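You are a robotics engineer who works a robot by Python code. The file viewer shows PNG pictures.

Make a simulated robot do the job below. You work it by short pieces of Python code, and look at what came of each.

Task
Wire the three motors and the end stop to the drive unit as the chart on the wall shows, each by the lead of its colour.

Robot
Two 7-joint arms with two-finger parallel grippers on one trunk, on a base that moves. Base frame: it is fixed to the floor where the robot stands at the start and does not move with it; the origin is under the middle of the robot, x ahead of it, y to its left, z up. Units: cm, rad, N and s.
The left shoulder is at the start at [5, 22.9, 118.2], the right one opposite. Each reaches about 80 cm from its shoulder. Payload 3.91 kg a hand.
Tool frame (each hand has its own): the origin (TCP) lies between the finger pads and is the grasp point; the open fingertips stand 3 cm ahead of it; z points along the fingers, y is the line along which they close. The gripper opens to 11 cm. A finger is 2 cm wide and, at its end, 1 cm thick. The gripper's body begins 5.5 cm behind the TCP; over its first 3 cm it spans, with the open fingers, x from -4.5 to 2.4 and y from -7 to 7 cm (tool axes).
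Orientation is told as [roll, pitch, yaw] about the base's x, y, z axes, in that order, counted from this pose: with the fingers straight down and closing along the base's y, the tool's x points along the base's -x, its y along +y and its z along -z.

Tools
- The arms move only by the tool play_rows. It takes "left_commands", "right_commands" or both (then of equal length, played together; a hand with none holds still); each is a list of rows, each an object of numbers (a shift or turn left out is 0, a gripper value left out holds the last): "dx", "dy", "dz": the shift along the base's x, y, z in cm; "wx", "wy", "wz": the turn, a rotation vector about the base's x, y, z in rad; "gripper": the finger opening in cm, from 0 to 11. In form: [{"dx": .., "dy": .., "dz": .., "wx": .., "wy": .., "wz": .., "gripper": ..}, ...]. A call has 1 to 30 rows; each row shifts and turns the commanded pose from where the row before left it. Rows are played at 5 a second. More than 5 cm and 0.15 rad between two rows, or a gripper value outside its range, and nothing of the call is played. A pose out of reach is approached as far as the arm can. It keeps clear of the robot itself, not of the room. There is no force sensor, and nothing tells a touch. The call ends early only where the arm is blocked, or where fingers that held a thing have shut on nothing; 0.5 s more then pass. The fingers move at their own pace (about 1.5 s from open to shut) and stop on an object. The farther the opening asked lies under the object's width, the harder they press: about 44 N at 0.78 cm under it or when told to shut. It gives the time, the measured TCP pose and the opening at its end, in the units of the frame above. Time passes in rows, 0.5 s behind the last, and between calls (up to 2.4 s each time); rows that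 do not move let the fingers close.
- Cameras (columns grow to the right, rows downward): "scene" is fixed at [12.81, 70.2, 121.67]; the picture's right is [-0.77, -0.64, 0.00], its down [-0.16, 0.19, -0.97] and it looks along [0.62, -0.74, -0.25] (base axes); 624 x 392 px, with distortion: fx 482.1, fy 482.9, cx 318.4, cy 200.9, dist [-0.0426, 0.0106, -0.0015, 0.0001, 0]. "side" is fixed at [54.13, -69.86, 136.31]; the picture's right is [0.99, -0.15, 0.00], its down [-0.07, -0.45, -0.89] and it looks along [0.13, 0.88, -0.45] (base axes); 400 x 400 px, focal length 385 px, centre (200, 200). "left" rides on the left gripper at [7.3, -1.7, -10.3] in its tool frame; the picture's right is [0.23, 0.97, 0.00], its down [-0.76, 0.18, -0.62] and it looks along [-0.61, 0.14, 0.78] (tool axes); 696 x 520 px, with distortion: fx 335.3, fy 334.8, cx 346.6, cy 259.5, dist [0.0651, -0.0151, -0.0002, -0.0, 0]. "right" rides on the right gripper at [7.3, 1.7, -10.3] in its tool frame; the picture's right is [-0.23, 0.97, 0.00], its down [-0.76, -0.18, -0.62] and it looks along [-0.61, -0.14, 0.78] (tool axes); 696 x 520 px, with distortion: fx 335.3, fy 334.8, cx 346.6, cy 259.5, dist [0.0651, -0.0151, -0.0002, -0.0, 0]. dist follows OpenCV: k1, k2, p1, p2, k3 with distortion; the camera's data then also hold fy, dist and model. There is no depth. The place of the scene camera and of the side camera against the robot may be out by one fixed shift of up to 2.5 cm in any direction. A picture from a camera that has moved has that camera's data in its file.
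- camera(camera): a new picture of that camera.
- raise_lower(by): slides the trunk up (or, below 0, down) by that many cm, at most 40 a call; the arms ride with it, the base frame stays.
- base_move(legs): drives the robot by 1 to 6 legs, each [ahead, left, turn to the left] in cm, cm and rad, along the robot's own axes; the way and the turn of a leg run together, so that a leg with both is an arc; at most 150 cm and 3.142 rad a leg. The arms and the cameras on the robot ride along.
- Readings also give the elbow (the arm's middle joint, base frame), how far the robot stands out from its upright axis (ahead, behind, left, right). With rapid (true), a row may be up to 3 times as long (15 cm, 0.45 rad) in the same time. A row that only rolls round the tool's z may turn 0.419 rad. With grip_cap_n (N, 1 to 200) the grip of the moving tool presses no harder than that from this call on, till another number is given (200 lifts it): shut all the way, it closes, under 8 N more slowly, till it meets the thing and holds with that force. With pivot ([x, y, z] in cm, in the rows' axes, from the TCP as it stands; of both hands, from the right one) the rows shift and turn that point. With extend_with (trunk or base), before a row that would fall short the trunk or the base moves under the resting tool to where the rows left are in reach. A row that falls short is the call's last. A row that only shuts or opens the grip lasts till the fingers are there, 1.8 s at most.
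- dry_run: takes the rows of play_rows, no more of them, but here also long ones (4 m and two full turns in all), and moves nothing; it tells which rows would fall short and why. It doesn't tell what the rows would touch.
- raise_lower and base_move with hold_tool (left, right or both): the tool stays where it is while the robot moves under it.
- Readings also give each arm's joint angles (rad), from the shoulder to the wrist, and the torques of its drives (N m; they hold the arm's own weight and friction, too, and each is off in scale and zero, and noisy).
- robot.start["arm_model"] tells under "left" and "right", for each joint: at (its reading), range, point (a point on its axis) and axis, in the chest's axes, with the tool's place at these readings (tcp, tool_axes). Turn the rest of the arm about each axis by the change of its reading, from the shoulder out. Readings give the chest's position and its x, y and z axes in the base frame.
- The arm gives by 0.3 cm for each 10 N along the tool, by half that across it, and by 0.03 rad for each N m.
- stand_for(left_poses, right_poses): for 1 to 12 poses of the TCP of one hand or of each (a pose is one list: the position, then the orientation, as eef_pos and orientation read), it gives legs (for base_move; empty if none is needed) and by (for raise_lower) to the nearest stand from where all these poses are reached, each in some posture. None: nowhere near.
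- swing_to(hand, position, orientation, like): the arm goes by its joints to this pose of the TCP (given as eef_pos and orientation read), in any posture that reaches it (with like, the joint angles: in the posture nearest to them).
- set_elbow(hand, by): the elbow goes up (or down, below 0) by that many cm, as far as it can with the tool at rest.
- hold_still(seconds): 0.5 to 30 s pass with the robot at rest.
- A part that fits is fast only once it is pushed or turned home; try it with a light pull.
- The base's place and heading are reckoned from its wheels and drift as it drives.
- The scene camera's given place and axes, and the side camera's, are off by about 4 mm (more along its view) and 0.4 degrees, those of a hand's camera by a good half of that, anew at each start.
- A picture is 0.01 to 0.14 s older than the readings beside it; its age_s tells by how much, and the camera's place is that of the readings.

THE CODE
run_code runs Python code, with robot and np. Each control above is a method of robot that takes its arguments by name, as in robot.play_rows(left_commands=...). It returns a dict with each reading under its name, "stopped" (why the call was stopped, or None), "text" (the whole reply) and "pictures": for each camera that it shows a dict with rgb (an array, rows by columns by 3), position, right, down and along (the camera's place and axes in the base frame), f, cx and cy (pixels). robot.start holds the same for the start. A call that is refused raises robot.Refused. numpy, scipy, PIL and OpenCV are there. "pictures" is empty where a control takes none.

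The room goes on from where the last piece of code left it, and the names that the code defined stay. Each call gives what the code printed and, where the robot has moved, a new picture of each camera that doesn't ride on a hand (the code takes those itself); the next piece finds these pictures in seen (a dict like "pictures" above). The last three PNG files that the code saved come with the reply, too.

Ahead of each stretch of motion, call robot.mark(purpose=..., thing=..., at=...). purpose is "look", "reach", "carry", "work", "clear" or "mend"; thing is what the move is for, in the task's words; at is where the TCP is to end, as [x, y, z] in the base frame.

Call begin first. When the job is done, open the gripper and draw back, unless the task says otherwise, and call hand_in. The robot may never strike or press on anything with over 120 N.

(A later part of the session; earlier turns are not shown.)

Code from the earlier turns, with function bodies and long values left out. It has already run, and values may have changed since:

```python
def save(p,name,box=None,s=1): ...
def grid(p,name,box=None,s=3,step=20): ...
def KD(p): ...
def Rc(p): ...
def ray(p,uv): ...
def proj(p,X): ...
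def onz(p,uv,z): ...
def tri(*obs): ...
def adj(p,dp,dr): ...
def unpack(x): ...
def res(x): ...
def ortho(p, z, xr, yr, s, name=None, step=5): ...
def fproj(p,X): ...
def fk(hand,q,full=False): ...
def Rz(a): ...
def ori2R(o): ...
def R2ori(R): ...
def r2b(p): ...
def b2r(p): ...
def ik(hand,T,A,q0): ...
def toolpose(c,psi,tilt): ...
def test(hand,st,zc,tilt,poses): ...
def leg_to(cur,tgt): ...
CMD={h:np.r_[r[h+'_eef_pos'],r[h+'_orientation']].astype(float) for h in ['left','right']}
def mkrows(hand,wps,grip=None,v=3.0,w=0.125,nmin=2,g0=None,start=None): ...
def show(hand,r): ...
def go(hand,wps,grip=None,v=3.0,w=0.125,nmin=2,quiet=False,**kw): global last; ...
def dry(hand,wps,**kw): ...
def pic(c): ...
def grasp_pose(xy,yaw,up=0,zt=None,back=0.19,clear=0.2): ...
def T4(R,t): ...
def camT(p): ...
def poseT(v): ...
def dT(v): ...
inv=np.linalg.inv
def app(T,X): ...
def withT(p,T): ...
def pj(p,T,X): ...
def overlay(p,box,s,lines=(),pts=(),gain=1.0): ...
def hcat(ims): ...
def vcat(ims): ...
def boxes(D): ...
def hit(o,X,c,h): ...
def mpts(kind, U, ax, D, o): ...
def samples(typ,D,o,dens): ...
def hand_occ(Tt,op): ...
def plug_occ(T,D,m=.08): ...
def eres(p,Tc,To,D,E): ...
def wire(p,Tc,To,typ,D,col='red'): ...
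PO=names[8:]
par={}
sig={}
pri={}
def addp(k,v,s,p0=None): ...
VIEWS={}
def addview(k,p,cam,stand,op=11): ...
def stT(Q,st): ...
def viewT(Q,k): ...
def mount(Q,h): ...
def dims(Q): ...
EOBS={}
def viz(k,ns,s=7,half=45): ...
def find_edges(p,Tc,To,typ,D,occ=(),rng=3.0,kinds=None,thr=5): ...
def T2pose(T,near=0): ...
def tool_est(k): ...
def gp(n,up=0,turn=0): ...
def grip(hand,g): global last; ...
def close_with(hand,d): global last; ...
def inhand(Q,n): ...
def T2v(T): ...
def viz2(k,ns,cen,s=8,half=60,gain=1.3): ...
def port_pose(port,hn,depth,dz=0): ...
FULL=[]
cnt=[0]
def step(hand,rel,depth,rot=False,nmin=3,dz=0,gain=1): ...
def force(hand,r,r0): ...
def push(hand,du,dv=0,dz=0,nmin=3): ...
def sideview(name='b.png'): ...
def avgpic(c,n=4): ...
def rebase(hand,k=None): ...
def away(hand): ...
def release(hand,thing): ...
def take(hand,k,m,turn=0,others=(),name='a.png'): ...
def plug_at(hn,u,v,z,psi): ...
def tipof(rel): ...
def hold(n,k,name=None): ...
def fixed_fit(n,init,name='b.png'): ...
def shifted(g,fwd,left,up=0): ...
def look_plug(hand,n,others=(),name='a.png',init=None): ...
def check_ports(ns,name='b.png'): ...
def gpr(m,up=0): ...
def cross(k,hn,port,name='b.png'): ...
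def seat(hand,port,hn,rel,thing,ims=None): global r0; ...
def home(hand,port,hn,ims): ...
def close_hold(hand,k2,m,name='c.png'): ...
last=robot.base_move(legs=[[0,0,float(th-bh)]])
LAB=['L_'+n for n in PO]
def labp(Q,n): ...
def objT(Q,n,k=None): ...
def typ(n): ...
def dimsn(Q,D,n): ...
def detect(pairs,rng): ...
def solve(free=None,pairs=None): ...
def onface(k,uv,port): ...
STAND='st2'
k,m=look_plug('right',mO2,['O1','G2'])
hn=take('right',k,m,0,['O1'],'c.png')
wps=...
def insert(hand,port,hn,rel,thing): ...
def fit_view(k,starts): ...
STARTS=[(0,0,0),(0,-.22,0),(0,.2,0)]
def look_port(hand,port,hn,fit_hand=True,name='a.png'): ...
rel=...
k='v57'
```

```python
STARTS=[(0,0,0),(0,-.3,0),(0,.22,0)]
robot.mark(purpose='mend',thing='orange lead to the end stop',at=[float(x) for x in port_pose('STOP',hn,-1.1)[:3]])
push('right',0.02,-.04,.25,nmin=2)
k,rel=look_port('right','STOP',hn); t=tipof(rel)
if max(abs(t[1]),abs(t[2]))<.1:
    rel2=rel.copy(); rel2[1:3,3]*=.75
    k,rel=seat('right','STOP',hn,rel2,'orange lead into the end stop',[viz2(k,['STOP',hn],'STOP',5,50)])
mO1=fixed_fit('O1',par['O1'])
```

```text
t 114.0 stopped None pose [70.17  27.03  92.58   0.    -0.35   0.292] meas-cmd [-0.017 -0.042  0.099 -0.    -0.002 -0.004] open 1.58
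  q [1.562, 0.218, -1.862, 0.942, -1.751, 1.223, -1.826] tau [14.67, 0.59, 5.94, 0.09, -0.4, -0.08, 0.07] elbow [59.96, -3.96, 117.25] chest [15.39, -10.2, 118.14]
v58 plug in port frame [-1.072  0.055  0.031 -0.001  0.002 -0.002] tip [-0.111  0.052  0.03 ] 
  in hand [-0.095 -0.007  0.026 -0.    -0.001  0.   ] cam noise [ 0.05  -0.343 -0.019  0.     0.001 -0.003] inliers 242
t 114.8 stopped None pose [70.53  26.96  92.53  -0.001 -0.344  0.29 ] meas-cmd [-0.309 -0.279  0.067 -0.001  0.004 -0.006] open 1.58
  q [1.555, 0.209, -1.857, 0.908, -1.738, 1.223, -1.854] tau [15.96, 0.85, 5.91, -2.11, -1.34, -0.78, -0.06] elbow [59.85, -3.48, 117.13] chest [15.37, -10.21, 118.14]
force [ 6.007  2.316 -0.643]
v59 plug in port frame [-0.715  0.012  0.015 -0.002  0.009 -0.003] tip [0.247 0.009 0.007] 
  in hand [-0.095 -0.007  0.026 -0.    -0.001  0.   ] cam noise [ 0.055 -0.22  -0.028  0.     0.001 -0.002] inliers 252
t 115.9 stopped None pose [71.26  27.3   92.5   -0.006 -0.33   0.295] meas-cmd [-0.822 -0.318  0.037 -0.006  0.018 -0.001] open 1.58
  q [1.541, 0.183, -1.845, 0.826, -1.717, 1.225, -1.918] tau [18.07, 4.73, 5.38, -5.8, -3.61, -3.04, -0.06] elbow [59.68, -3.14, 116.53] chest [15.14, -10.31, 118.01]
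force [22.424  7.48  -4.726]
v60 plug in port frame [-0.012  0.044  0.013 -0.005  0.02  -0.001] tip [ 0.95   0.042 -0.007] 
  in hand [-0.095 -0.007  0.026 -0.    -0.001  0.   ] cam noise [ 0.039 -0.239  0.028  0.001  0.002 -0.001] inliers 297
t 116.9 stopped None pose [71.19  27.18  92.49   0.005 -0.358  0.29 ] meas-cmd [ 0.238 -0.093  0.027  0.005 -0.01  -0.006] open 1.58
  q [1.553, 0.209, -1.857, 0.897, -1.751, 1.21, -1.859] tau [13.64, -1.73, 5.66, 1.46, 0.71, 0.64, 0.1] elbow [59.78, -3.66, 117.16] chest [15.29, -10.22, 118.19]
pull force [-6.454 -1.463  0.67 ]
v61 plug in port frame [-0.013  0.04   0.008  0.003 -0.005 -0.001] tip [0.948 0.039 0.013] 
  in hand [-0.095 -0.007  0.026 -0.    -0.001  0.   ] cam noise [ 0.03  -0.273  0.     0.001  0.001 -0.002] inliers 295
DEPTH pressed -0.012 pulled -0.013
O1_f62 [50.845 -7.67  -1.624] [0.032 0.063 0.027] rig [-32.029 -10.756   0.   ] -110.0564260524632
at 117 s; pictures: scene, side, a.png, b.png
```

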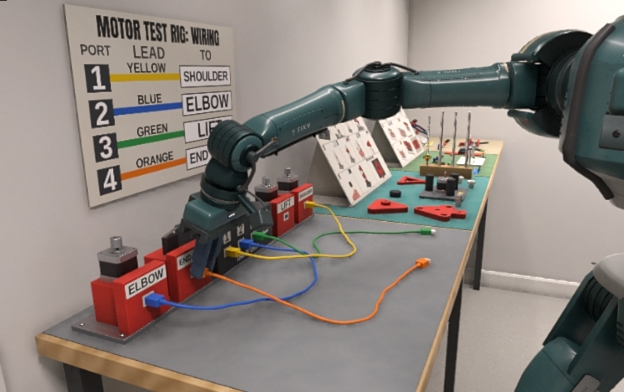

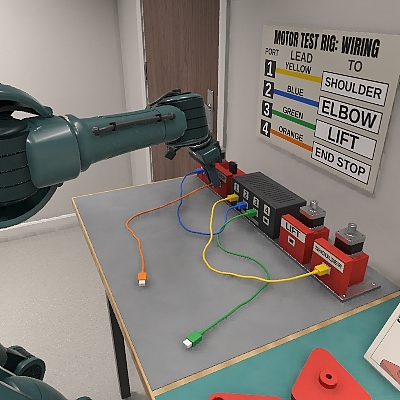

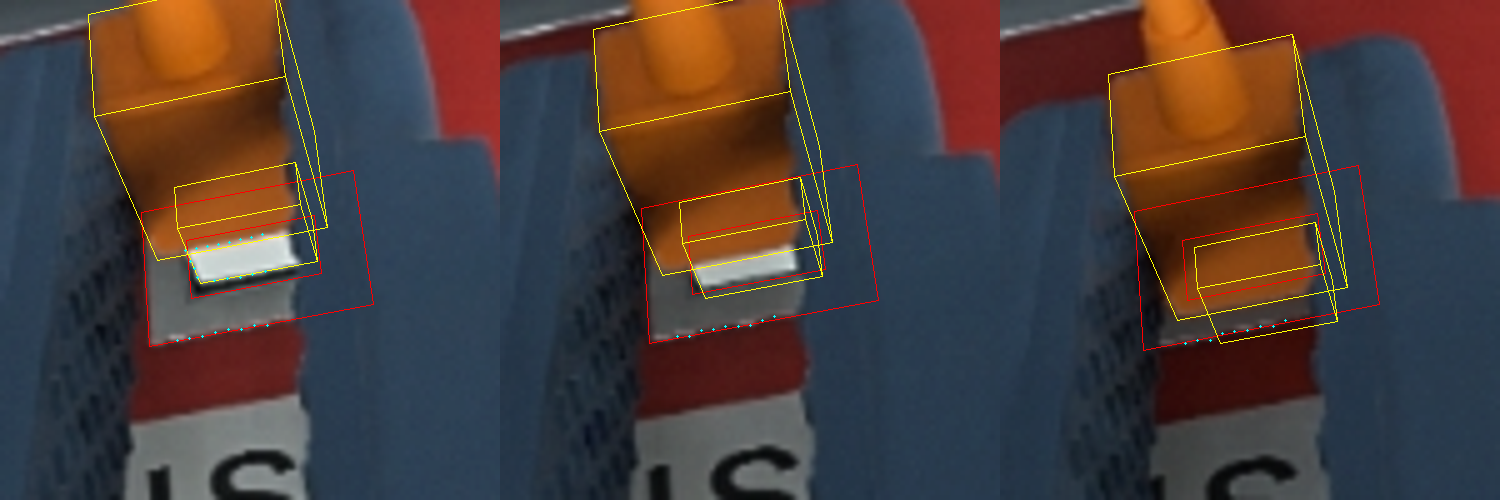

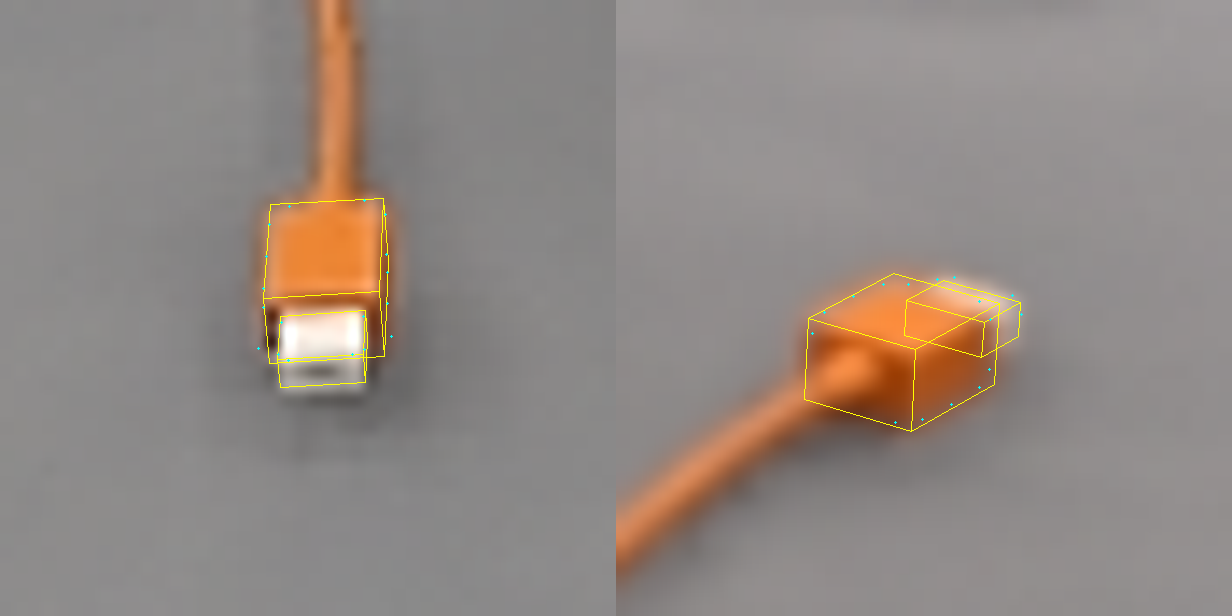

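```python
FULL.append('STOP')
release('right','orange lead')
g=gp(mO1,3.0); w1=away('right'); w2=(w1+g)/2; w2[2]=97
dry('right',[w1,w2,g])
robot.mark(purpose='reach',thing='orange lead',at=[float(x) for x in gp(mO1)[:3]])
go('right',[w1,w2,g],w=.135,v=2.8)
k,m=look_plug('right',mO1)
fx=[(kk,m) for kk,n in list(EOBS) if n==mO1]
detect(fx+[(k,m)],2); solve([m,'n_'+k],fx+[(k,m)]); print(par[m],tool_est(k)-CMD['right'])
```

```text
t 117.5 stopped None pose [70.89  27.09  92.48   0.002 -0.351  0.291] meas-cmd [-0.062 -0.183  0.017  0.002 -0.003 -0.005] open 3.36
  q [1.553, 0.209, -1.857, 0.901, -1.745, 1.216, -1.861] tau [14.31, -0.63, 5.79, -0.63, -0.24, -0.11, -0.06] elbow [59.78, -3.66, 117.16] chest [15.31, -10.25, 118.15]
21 rows
every row is in reach
t 122.3 stopped None pose [51.17  -5.58  91.33   0.007 -0.352 -1.628] meas-cmd [ 0.201 -0.233 -0.091  0.007 -0.003 -0.004] open 3.36
  q [1.648, 0.881, -1.998, 2.251, -1.557, 1.536, 0.641] tau [8.62, -1.19, 5.68, 1.52, 0.24, 0.39, -0.05] elbow [66.24, -23.27, 118.75] chest [15.4, -10.2, 117.99]
v63 O1_v63 [50.845 -7.673 -1.622] moved [ 0.001 -0.003  0.002] rms 0.3790099914870737 tool-cmd [ 0.179 -0.089 -0.216  0.004 -0.    -0.003]
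[50.845 -7.679 -1.622] [ 0.18  -0.092 -0.213  0.004 -0.    -0.003]
at 122 s; pictures: scene, side, a.png
```

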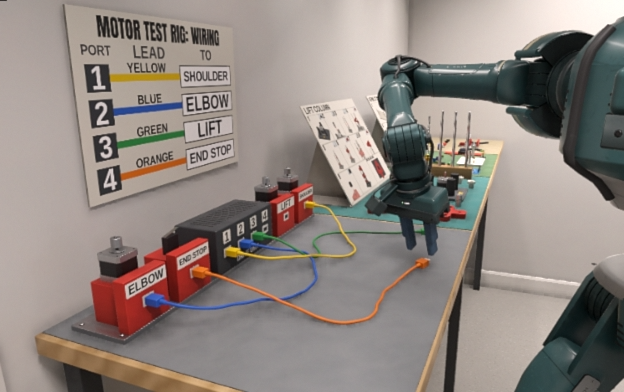

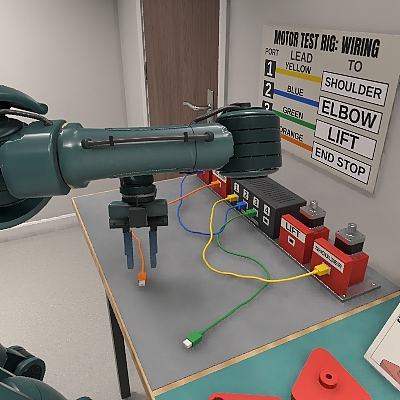

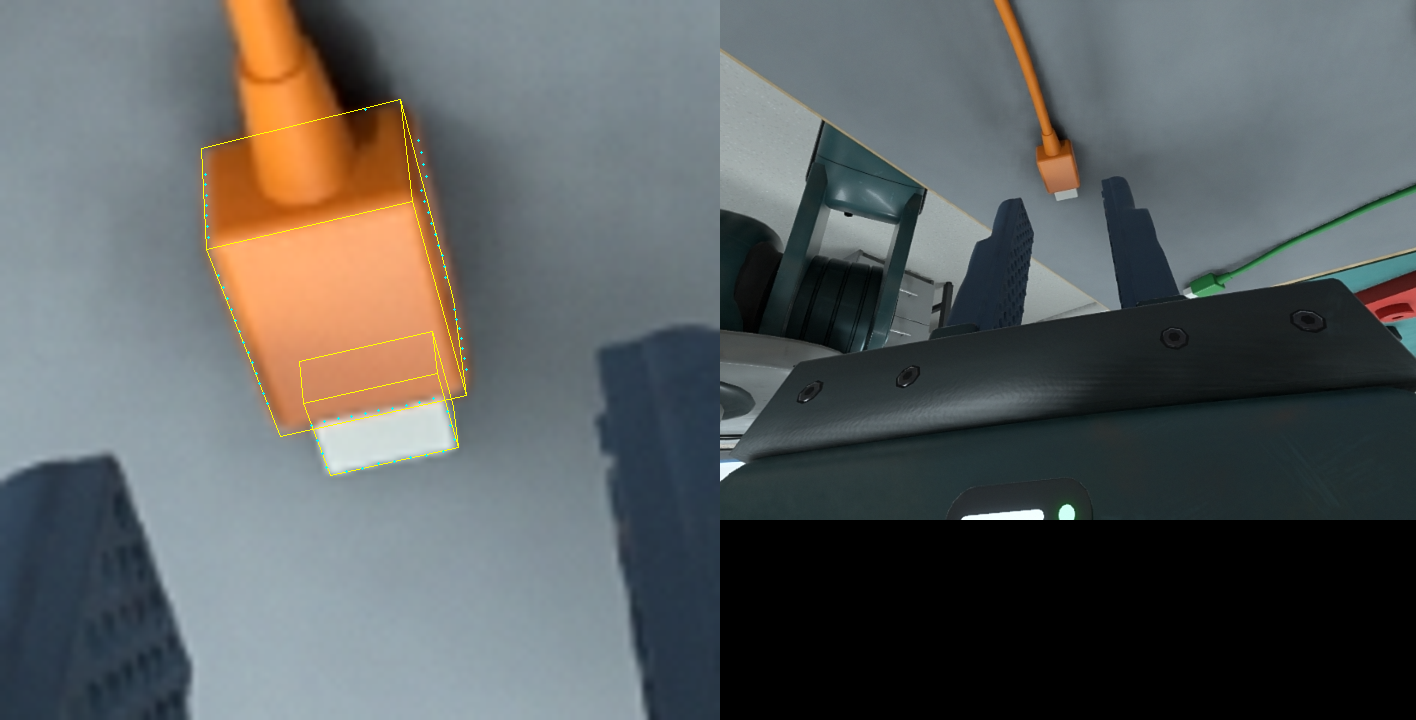

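```python
pri[m]=par[m].copy(); sig[m]=np.array([.05,.05,.02])
hn=take('right',k,m,0,[],'c.png')
wps=[plug_at(hn,*a) for a in [(-31,-10.9,88.3,-104),(-22,-11,91.3,-68),(-12,-9,91.8,-28),(-5.5,-7.2,90.4,-5)]]+[port_pose('P4',hn,-2.0,.1)]
dry('right',wps+[port_pose('P4',hn,1.5)])
robot.mark(purpose='carry',thing='orange lead to port 4',at=[float(x) for x in port_pose('P4',hn,0)[:3]])
go('right',wps,v=2.2,w=.12)
k,rel=look_port('right','P4',hn); sideview(); cross(k,hn,'P4','c.png')
```

```text
t 123.3 stopped None pose [50.76  -5.37  88.43   0.007 -0.352 -1.626] meas-cmd [-0.205 -0.014  0.009  0.007 -0.003 -0.004] open 3.36
  q [1.583, 0.85, -2.025, 2.217, -1.623, 1.492, 0.653] tau [8.44, 0.12, 6.13, 2.28, 0.17, 0.12, 0.04] elbow [66.29, -22.26, 117.38] chest [15.4, -10.19, 117.99]
tool-goal (plug axes) [-0.004 -0.133  0.033] [ 0.004 -0.002 -0.001]
t 124.1 stopped None pose [50.8   -5.33  88.43   0.007 -0.352 -1.626] meas-cmd [-0.165  0.026  0.009  0.007 -0.003 -0.004] open 1.57
  q [1.583, 0.848, -2.025, 2.215, -1.623, 1.492, 0.651] tau [8.11, 0.32, 5.91, 2.22, 0.18, 0.26, 0.01] elbow [66.29, -22.26, 117.38] chest [15.4, -10.2, 117.99]
in hand from table [-0.001  0.12  -0.046 -0.004  0.002 -0.001]
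in hand fitted [ 0.142 -0.016  0.007 -0.     0.001  0.   ] [0.067 0.019 0.049 0.004 0.004 0.004]
19 rows
every row is in reach
t 128.3 stopped None pose [75.87   4.05  92.33   0.001 -0.354  0.294] meas-cmd [-0.007 -0.181 -0.051  0.001 -0.004 -0.002] open 1.57
  q [1.747, 0.962, -2.058, 1.712, -1.885, 1.121, -1.773] tau [10.29, -1.3, 7.98, -0.09, -0.39, -0.3, -0.01] elbow [65.88, -26.04, 120.64] chest [15.4, -10.19, 118.01]
v66 plug in port frame [-2.038 -0.157 -0.114  0.002 -0.002 -0.001] tip [-1.076 -0.158 -0.112] 
  in hand [ 0.142 -0.032 -0.011 -0.     0.001  0.   ] cam noise [-0.029 -0.143  0.036  0.     0.001  0.001] inliers 308
at 128 s; pictures: scene, side, a.png, b.png, c.png
```

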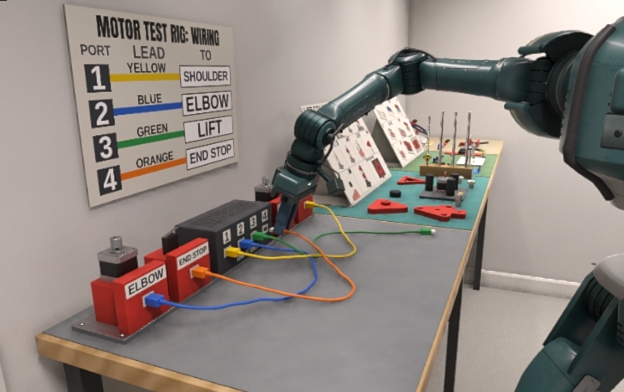

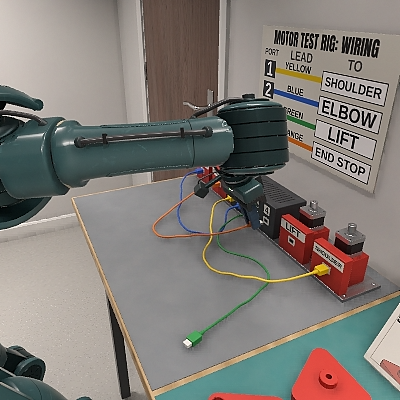

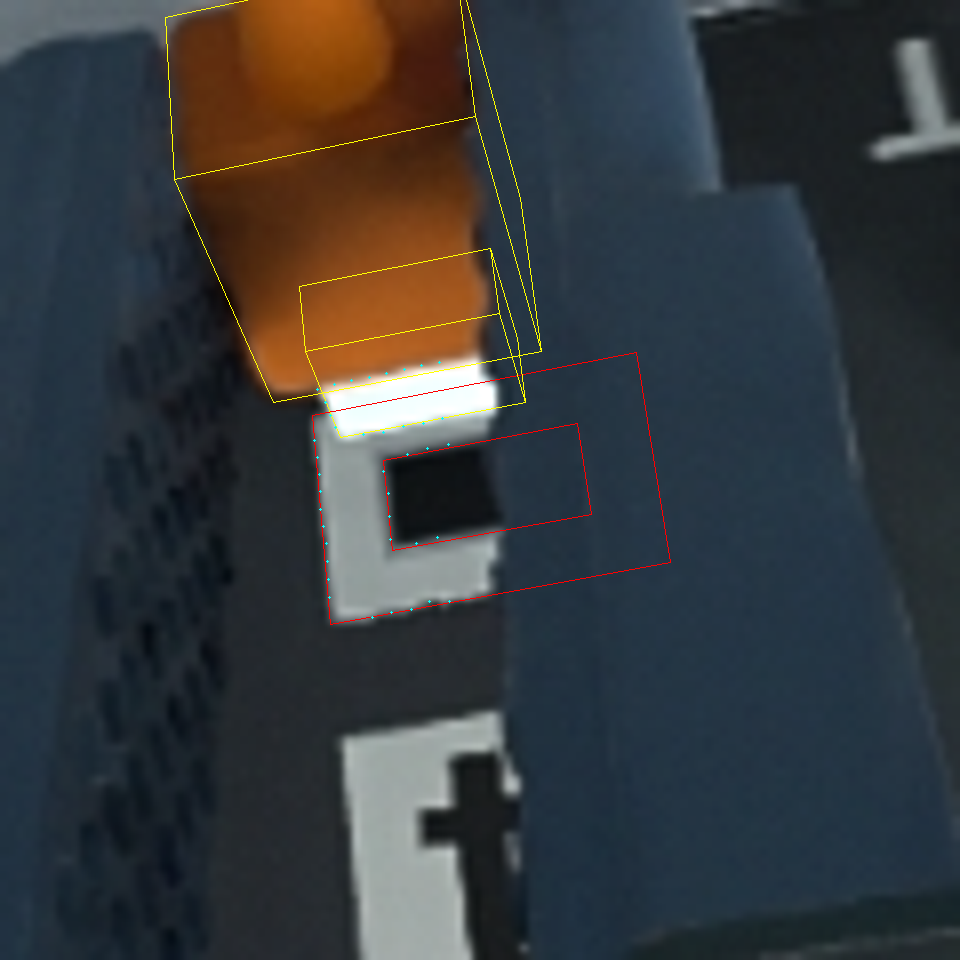

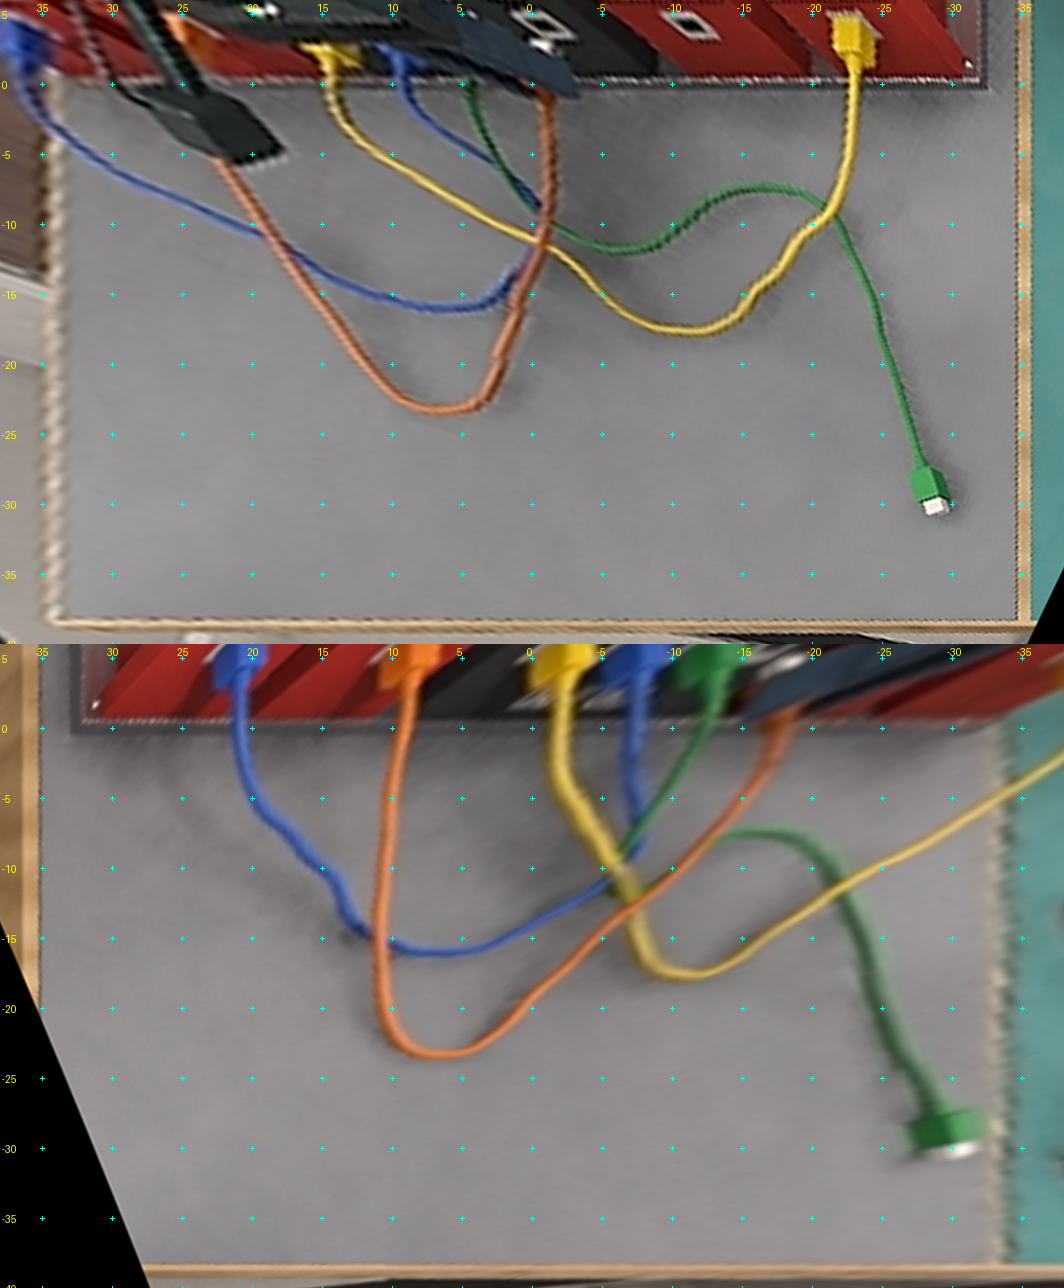

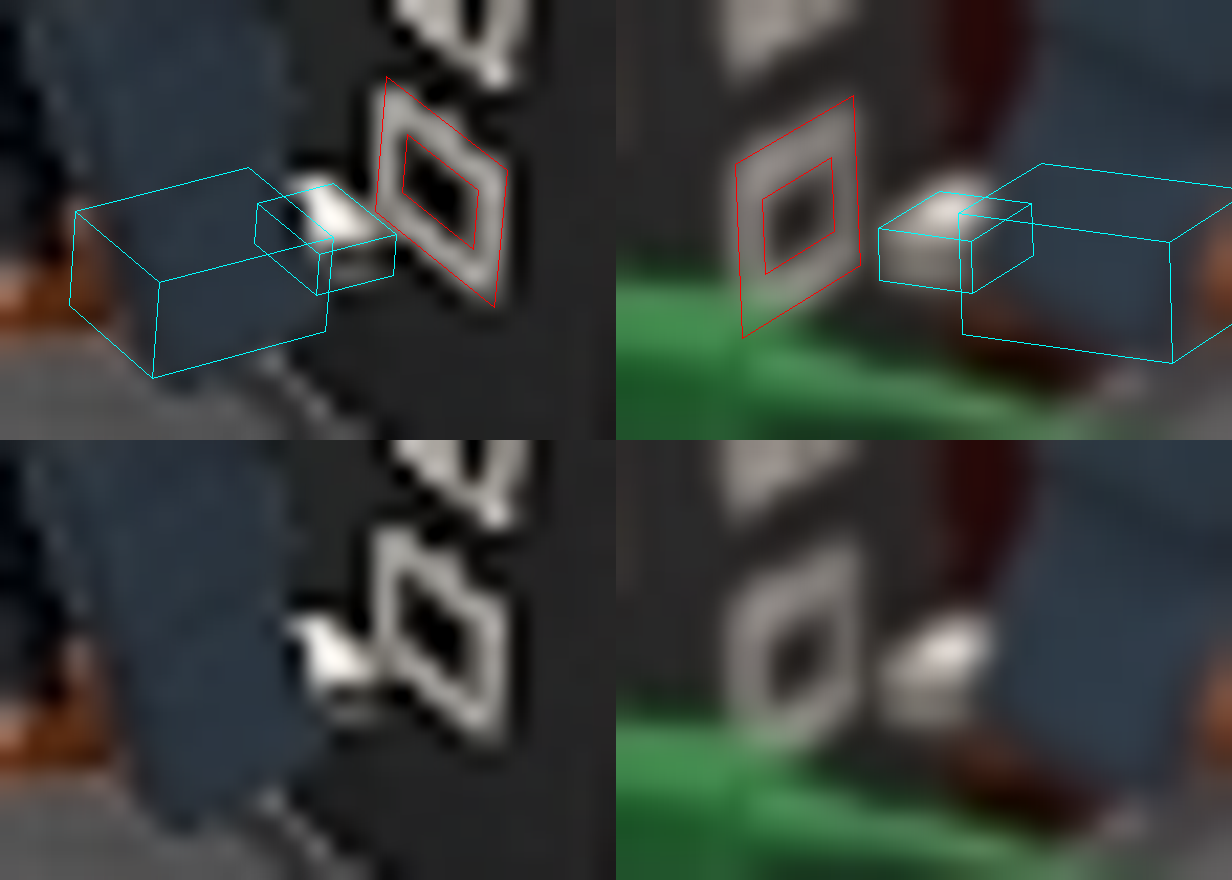

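```python
pri[hn][2]=.015; sig[hn][2]=.015; pri[hn][0]=.1; solve([hn],[(k,hn)]); rel=inv(objT(par,'P4'))@objT(par,hn,k)
k,rel=insert('right','P4',hn,rel,'orange lead into port 4')
mG2=fixed_fit('G2',par['G2'])
```

```text
t 129.2 stopped None pose [76.54   4.5   92.57   0.002 -0.355  0.291] meas-cmd [-0.134 -0.11   0.116  0.002 -0.005 -0.005] open 1.57
  q [1.744, 0.946, -2.051, 1.679, -1.869, 1.119, -1.792] tau [10.06, -2.36, 7.81, -0.04, -0.36, -0.29, -0.07] elbow [66.26, -25.25, 120.21] chest [15.4, -10.21, 118.01]
v67 plug in port frame [-1.363  0.149  0.129  0.002 -0.003 -0.001] tip [-0.401  0.148  0.132] 
  in hand [ 0.11  -0.031  0.017 -0.     0.001  0.   ] cam noise [-0.154 -0.187 -0.037  0.     0.002 -0.003] inliers 338
t 129.7 stopped None pose [76.77   4.51  92.35   0.002 -0.355  0.291] meas-cmd [-0.078 -0.044 -0.011  0.002 -0.005 -0.005] open 1.57
  q [1.742, 0.948, -2.051, 1.672, -1.869, 1.115, -1.799] tau [10.4, -1.01, 8.01, 0.08, -0.35, -0.34, -0.02] elbow [66.26, -25.25, 120.21] chest [15.4, -10.2, 118.01]
v68 plug in port frame [-1.193  0.06   0.02   0.001 -0.003 -0.   ] tip [-0.231  0.059  0.023] 
  in hand [ 0.11  -0.024  0.017 -0.     0.001  0.   ] cam noise [-0.049 -0.205 -0.06   0.     0.003 -0.002] inliers 335
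t 130.5 stopped None pose [77.24   4.61  92.39   0.001 -0.347  0.291] meas-cmd [-0.377 -0.142  0.043  0.001  0.003 -0.005] open 1.57
  q [1.737, 0.939, -2.046, 1.642, -1.85, 1.112, -1.826] tau [11.94, -1.29, 9.14, -2.17, -1.42, -0.6, -0.05] elbow [66.06, -25.21, 120.5] chest [15.37, -10.22, 118.0]
force [5.96  0.566 0.506]
v69 plug in port frame [-0.677 -0.005 -0.023  0.001  0.003 -0.   ] tip [ 0.284 -0.005 -0.026] 
  in hand [ 0.11  -0.024  0.017 -0.     0.001  0.   ] cam noise [-0.156 -0.224  0.038  0.001  0.004 -0.001] inliers 344
t 131.7 stopped None pose [77.87   4.76  92.54   0.001 -0.328  0.297] meas-cmd [-0.99  -0.372  0.193  0.001  0.022  0.001] open 1.57
  q [1.74, 0.918, -2.059, 1.587, -1.799, 1.098, -1.878] tau [15.01, 0.37, 9.55, -6.33, -4.12, -2.03, 0.09] elbow [65.96, -24.51, 120.32] chest [15.1, -10.26, 118.07]
force [21.847  1.924 -2.755]
v70 plug in port frame [ 0.033  0.022 -0.021 -0.001  0.021  0.004] tip [ 0.994  0.026 -0.041] 
  in hand [ 0.11  -0.024  0.017 -0.     0.001  0.   ] cam noise [-0.08  -0.306  0.091  0.001  0.002 -0.   ] inliers 383
t 132.6 stopped None pose [77.82   4.9   92.43   0.003 -0.351  0.293] meas-cmd [ 0.047  0.1    0.083  0.003 -0.001 -0.003] open 1.57
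  q [1.744, 0.932, -2.061, 1.623, -1.845, 1.093, -1.836] tau [11.02, -1.85, 7.8, 1.48, 0.26, -0.07, 0.05] elbow [66.05, -24.81, 120.49] chest [15.32, -10.11, 118.05]
pull force [-4.678 -0.271  2.363]
v71 plug in port frame [ 0.033  0.019 -0.026  0.003 -0.002  0.002] tip [ 0.994  0.021 -0.024] 
  in hand [ 0.11  -0.024  0.017 -0.     0.001  0.   ] cam noise [-0.05  -0.167  0.053  0.001  0.002 -0.   ] inliers 336
DEPTH pressed 0.033 pulled 0.033
G2_f72 [ 58.273 -24.426  -2.519] [0.035 0.036 0.031] rig [-29.824 -28.951   0.   ] -161.3391507193646
at 133 s; pictures: scene, side, a.png, b.png
```

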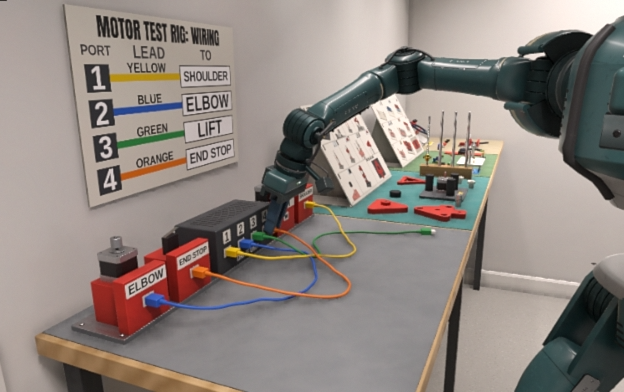

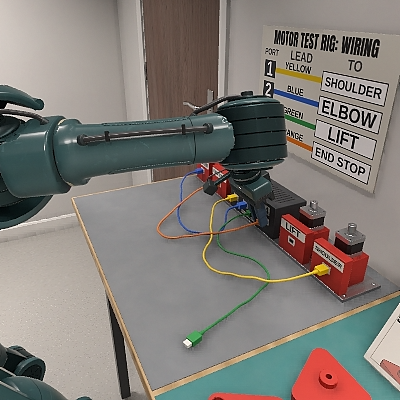

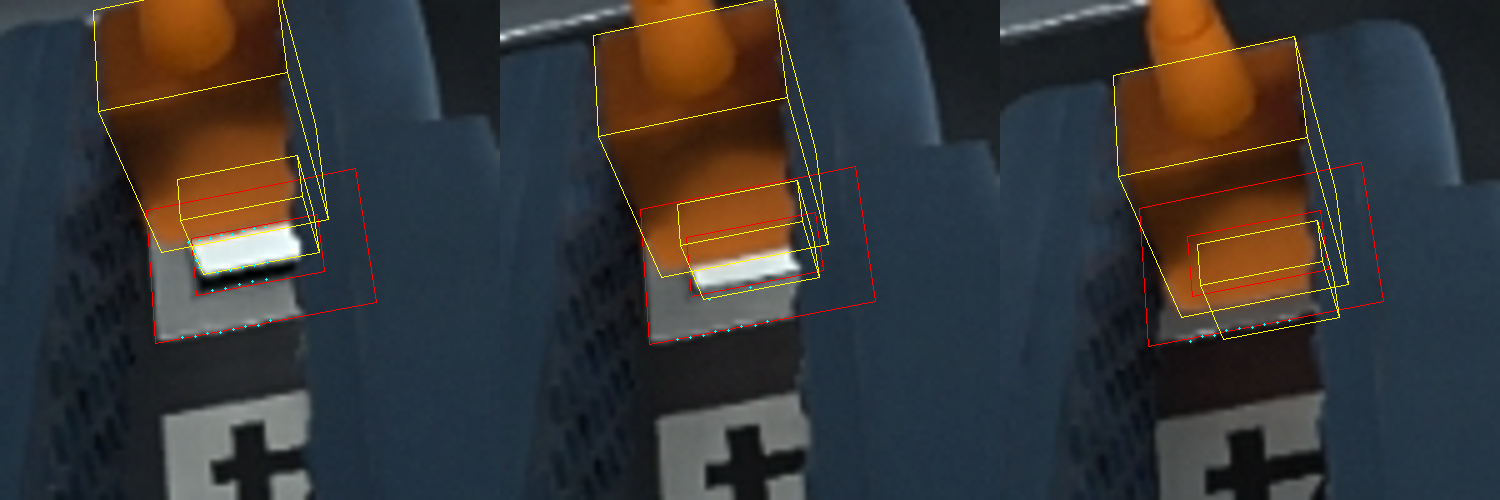

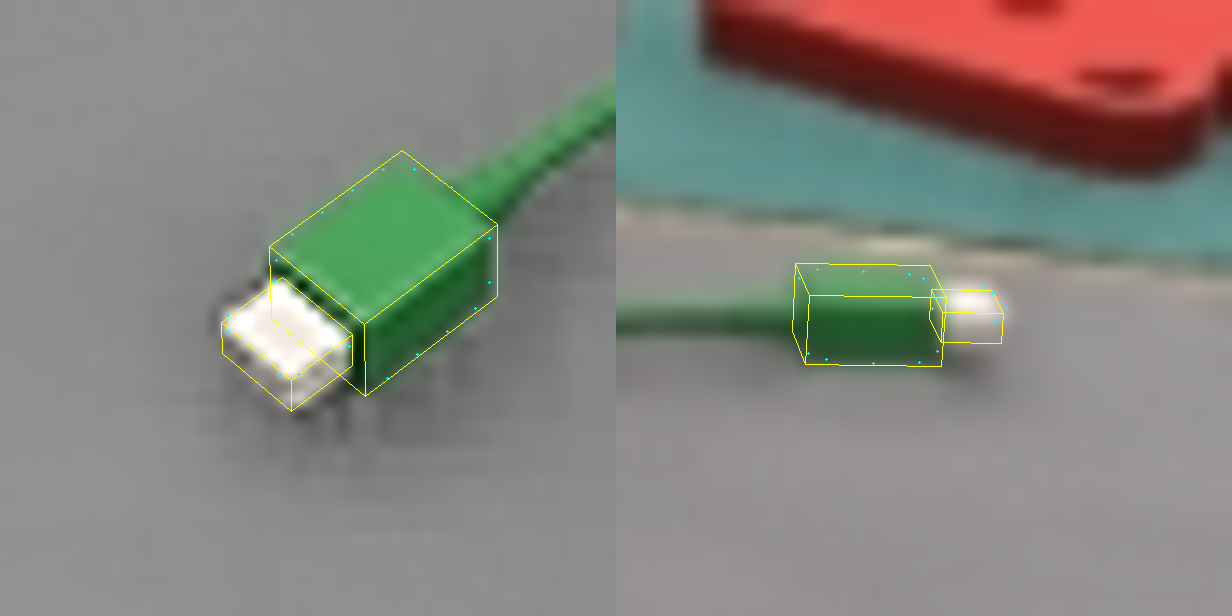

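```python
FULL.append('P4')
g=gp(mG2,3.0); w1=away('right'); w2=(w1+g)/2; w2[2]=97.5; w2[5]+=.1
dry('right',[w1,w2,g],w=.14)
release('right','orange lead')
robot.mark(purpose='reach',thing='green lead',at=[float(x) for x in gp(mG2)[:3]])
go('right',[w1,w2,g],w=.14,v=2.8)
k,m=look_plug('right',mG2)
fx=[(kk,m) for kk,n in list(EOBS) if n==mG2]
detect(fx+[(k,m)],2); solve([m,'n_'+k],fx+[(k,m)]); print(par[m],tool_est(k)-CMD['right'])
```

```text
29 rows
every row is in reach
t 133.2 stopped None pose [77.53   4.78  92.47   0.001 -0.344  0.294] meas-cmd [-0.243 -0.02   0.123  0.001  0.006 -0.002] open 3.36
  q [1.745, 0.93, -2.061, 1.625, -1.836, 1.1, -1.84] tau [11.18, -1.39, 7.6, -0.45, -0.23, -0.16, -0.03] elbow [66.1, -24.84, 120.51] chest [15.36, -10.14, 118.03]
t 139.4 stopped None pose [ 59.96  -23.09   91.43    0.     -0.352  -2.524] meas-cmd [-0.203 -0.02   0.009 -0.    -0.003 -0.005] open 3.36
  q [1.787, 1.754, -2.079, 2.192, -1.567, 1.637, 0.637] tau [3.05, -3.11, 6.34, 2.06, 0.14, 0.26, -0.06] elbow [54.81, -46.4, 115.92] chest [15.29, -10.21, 117.97]
v73 G2_v73 [ 58.155 -24.373  -2.506] moved [-0.119  0.053  0.013] rms 0.30326565884384943 tool-cmd [-0.085  0.085 -0.015 -0.001 -0.001 -0.002]
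[ 58.261 -24.418  -2.508] [-0.01   0.029 -0.043 -0.    -0.    -0.002]
at 139 s; pictures: scene, side, a.png
```

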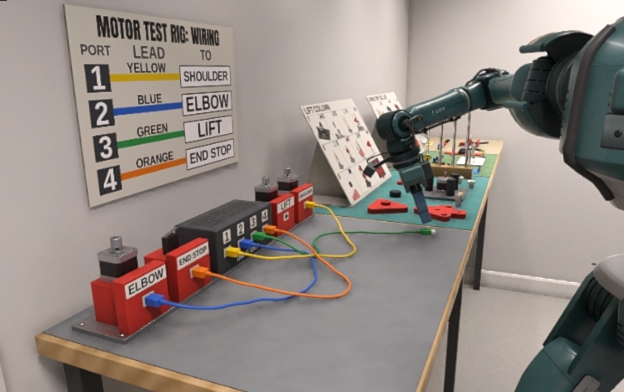

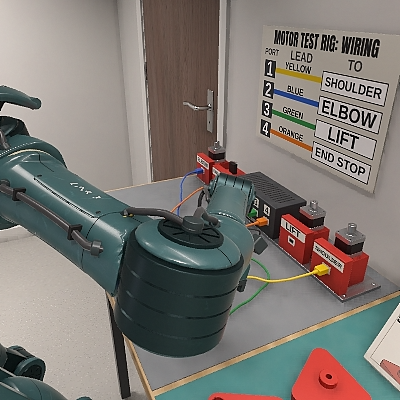

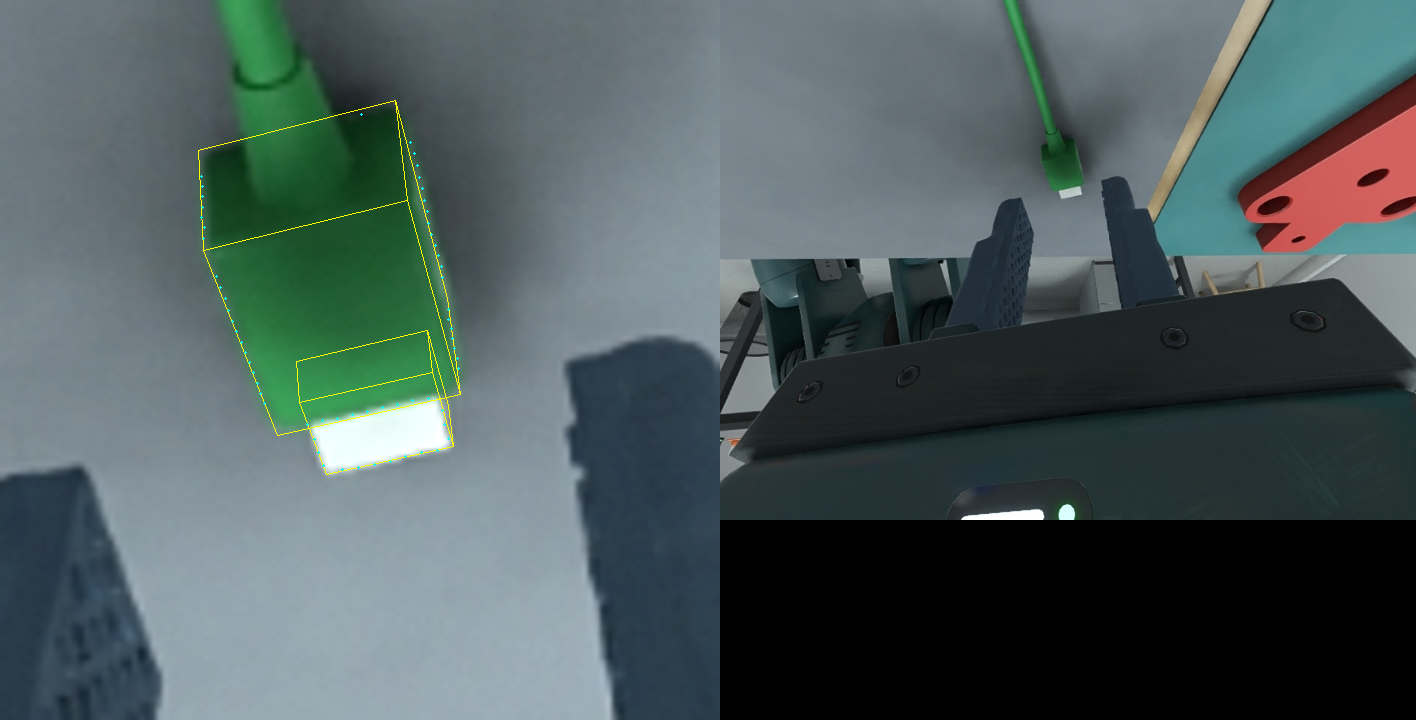

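```python
pri[m]=par[m].copy(); sig[m]=np.array([.05,.05,.02])
hn=take('right',k,m,0,[],'c.png')
wps=[plug_at(hn,*a) for a in [(-30,-30,88.5,-150),(-24,-31.5,91.8,-95),(-14.5,-25,92.5,-30),(-7.5,-18.3,91.3,-2)]]+[port_pose('LIFT',hn,-2.0,.1)]
dry('right',wps+[port_pose('LIFT',hn,1.5)])
robot.mark(purpose='carry',thing='green lead to the lift motor',at=[float(x) for x in port_pose('LIFT',hn,0)[:3]])
go('right',wps,v=2.2,w=.13)
k,rel=look_port('right','LIFT',hn); save(VIEWS[k]['p'],'b.png',s=1.5); cross(k,hn,'LIFT','c.png')
```

```text
t 140.7 stopped None pose [ 60.14  -23.12   88.45    0.     -0.355  -2.514] meas-cmd [ 0.005 -0.08   0.029  0.    -0.006 -0.006] open 3.36
  q [1.726, 1.709, -2.138, 2.15, -1.609, 1.525, 0.621] tau [3.42, -2.28, 5.88, 2.64, 0.11, 0.11, 0.02] elbow [55.94, -45.95, 116.4] chest [15.29, -10.21, 117.97]
tool-goal (plug axes) [-0.138  0.121 -0.036] [-0.001 -0.004  0.001]
t 141.4 stopped None pose [ 60.13  -23.11   88.45    0.     -0.355  -2.514] meas-cmd [-0.005 -0.07   0.029  0.    -0.006 -0.006] open 1.56
  q [1.726, 1.709, -2.138, 2.15, -1.609, 1.525, 0.621] tau [3.78, -2.12, 6.01, 2.12, 0.22, 0.27, -0.04] elbow [55.94, -45.95, 116.4] chest [15.29, -10.21, 117.97]
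in hand from table [ 0.128 -0.118  0.02   0.001  0.004 -0.   ]
in hand fitted [ 0.145 -0.013  0.033  0.     0.003 -0.   ] [0.075 0.02  0.053 0.004 0.004 0.004]
29 rows
every row is in reach
t 147.4 stopped None pose [78.35  -4.99  92.42   0.004 -0.352  0.288] meas-cmd [-0.328 -0.021  0.069  0.004 -0.    -0.009] open 1.56
  q [1.653, 1.26, -1.923, 1.808, -1.948, 1.14, -1.963] tau [7.73, -1.04, 8.31, 0.79, -0.44, -0.44, -0.04] elbow [63.89, -34.63, 118.24] chest [15.27, -10.19, 118.12]
v76 plug in port frame [-2.23   0.043 -0.054  0.003 -0.001 -0.004] tip [-1.269  0.039 -0.053] 
  in hand [ 0.136 -0.035  0.026  0.     0.003 -0.   ] cam noise [-0.01  -0.217  0.104  0.     0.001 -0.001] inliers 191
at 147 s; pictures: scene, side, a.png, b.png, c.png
```

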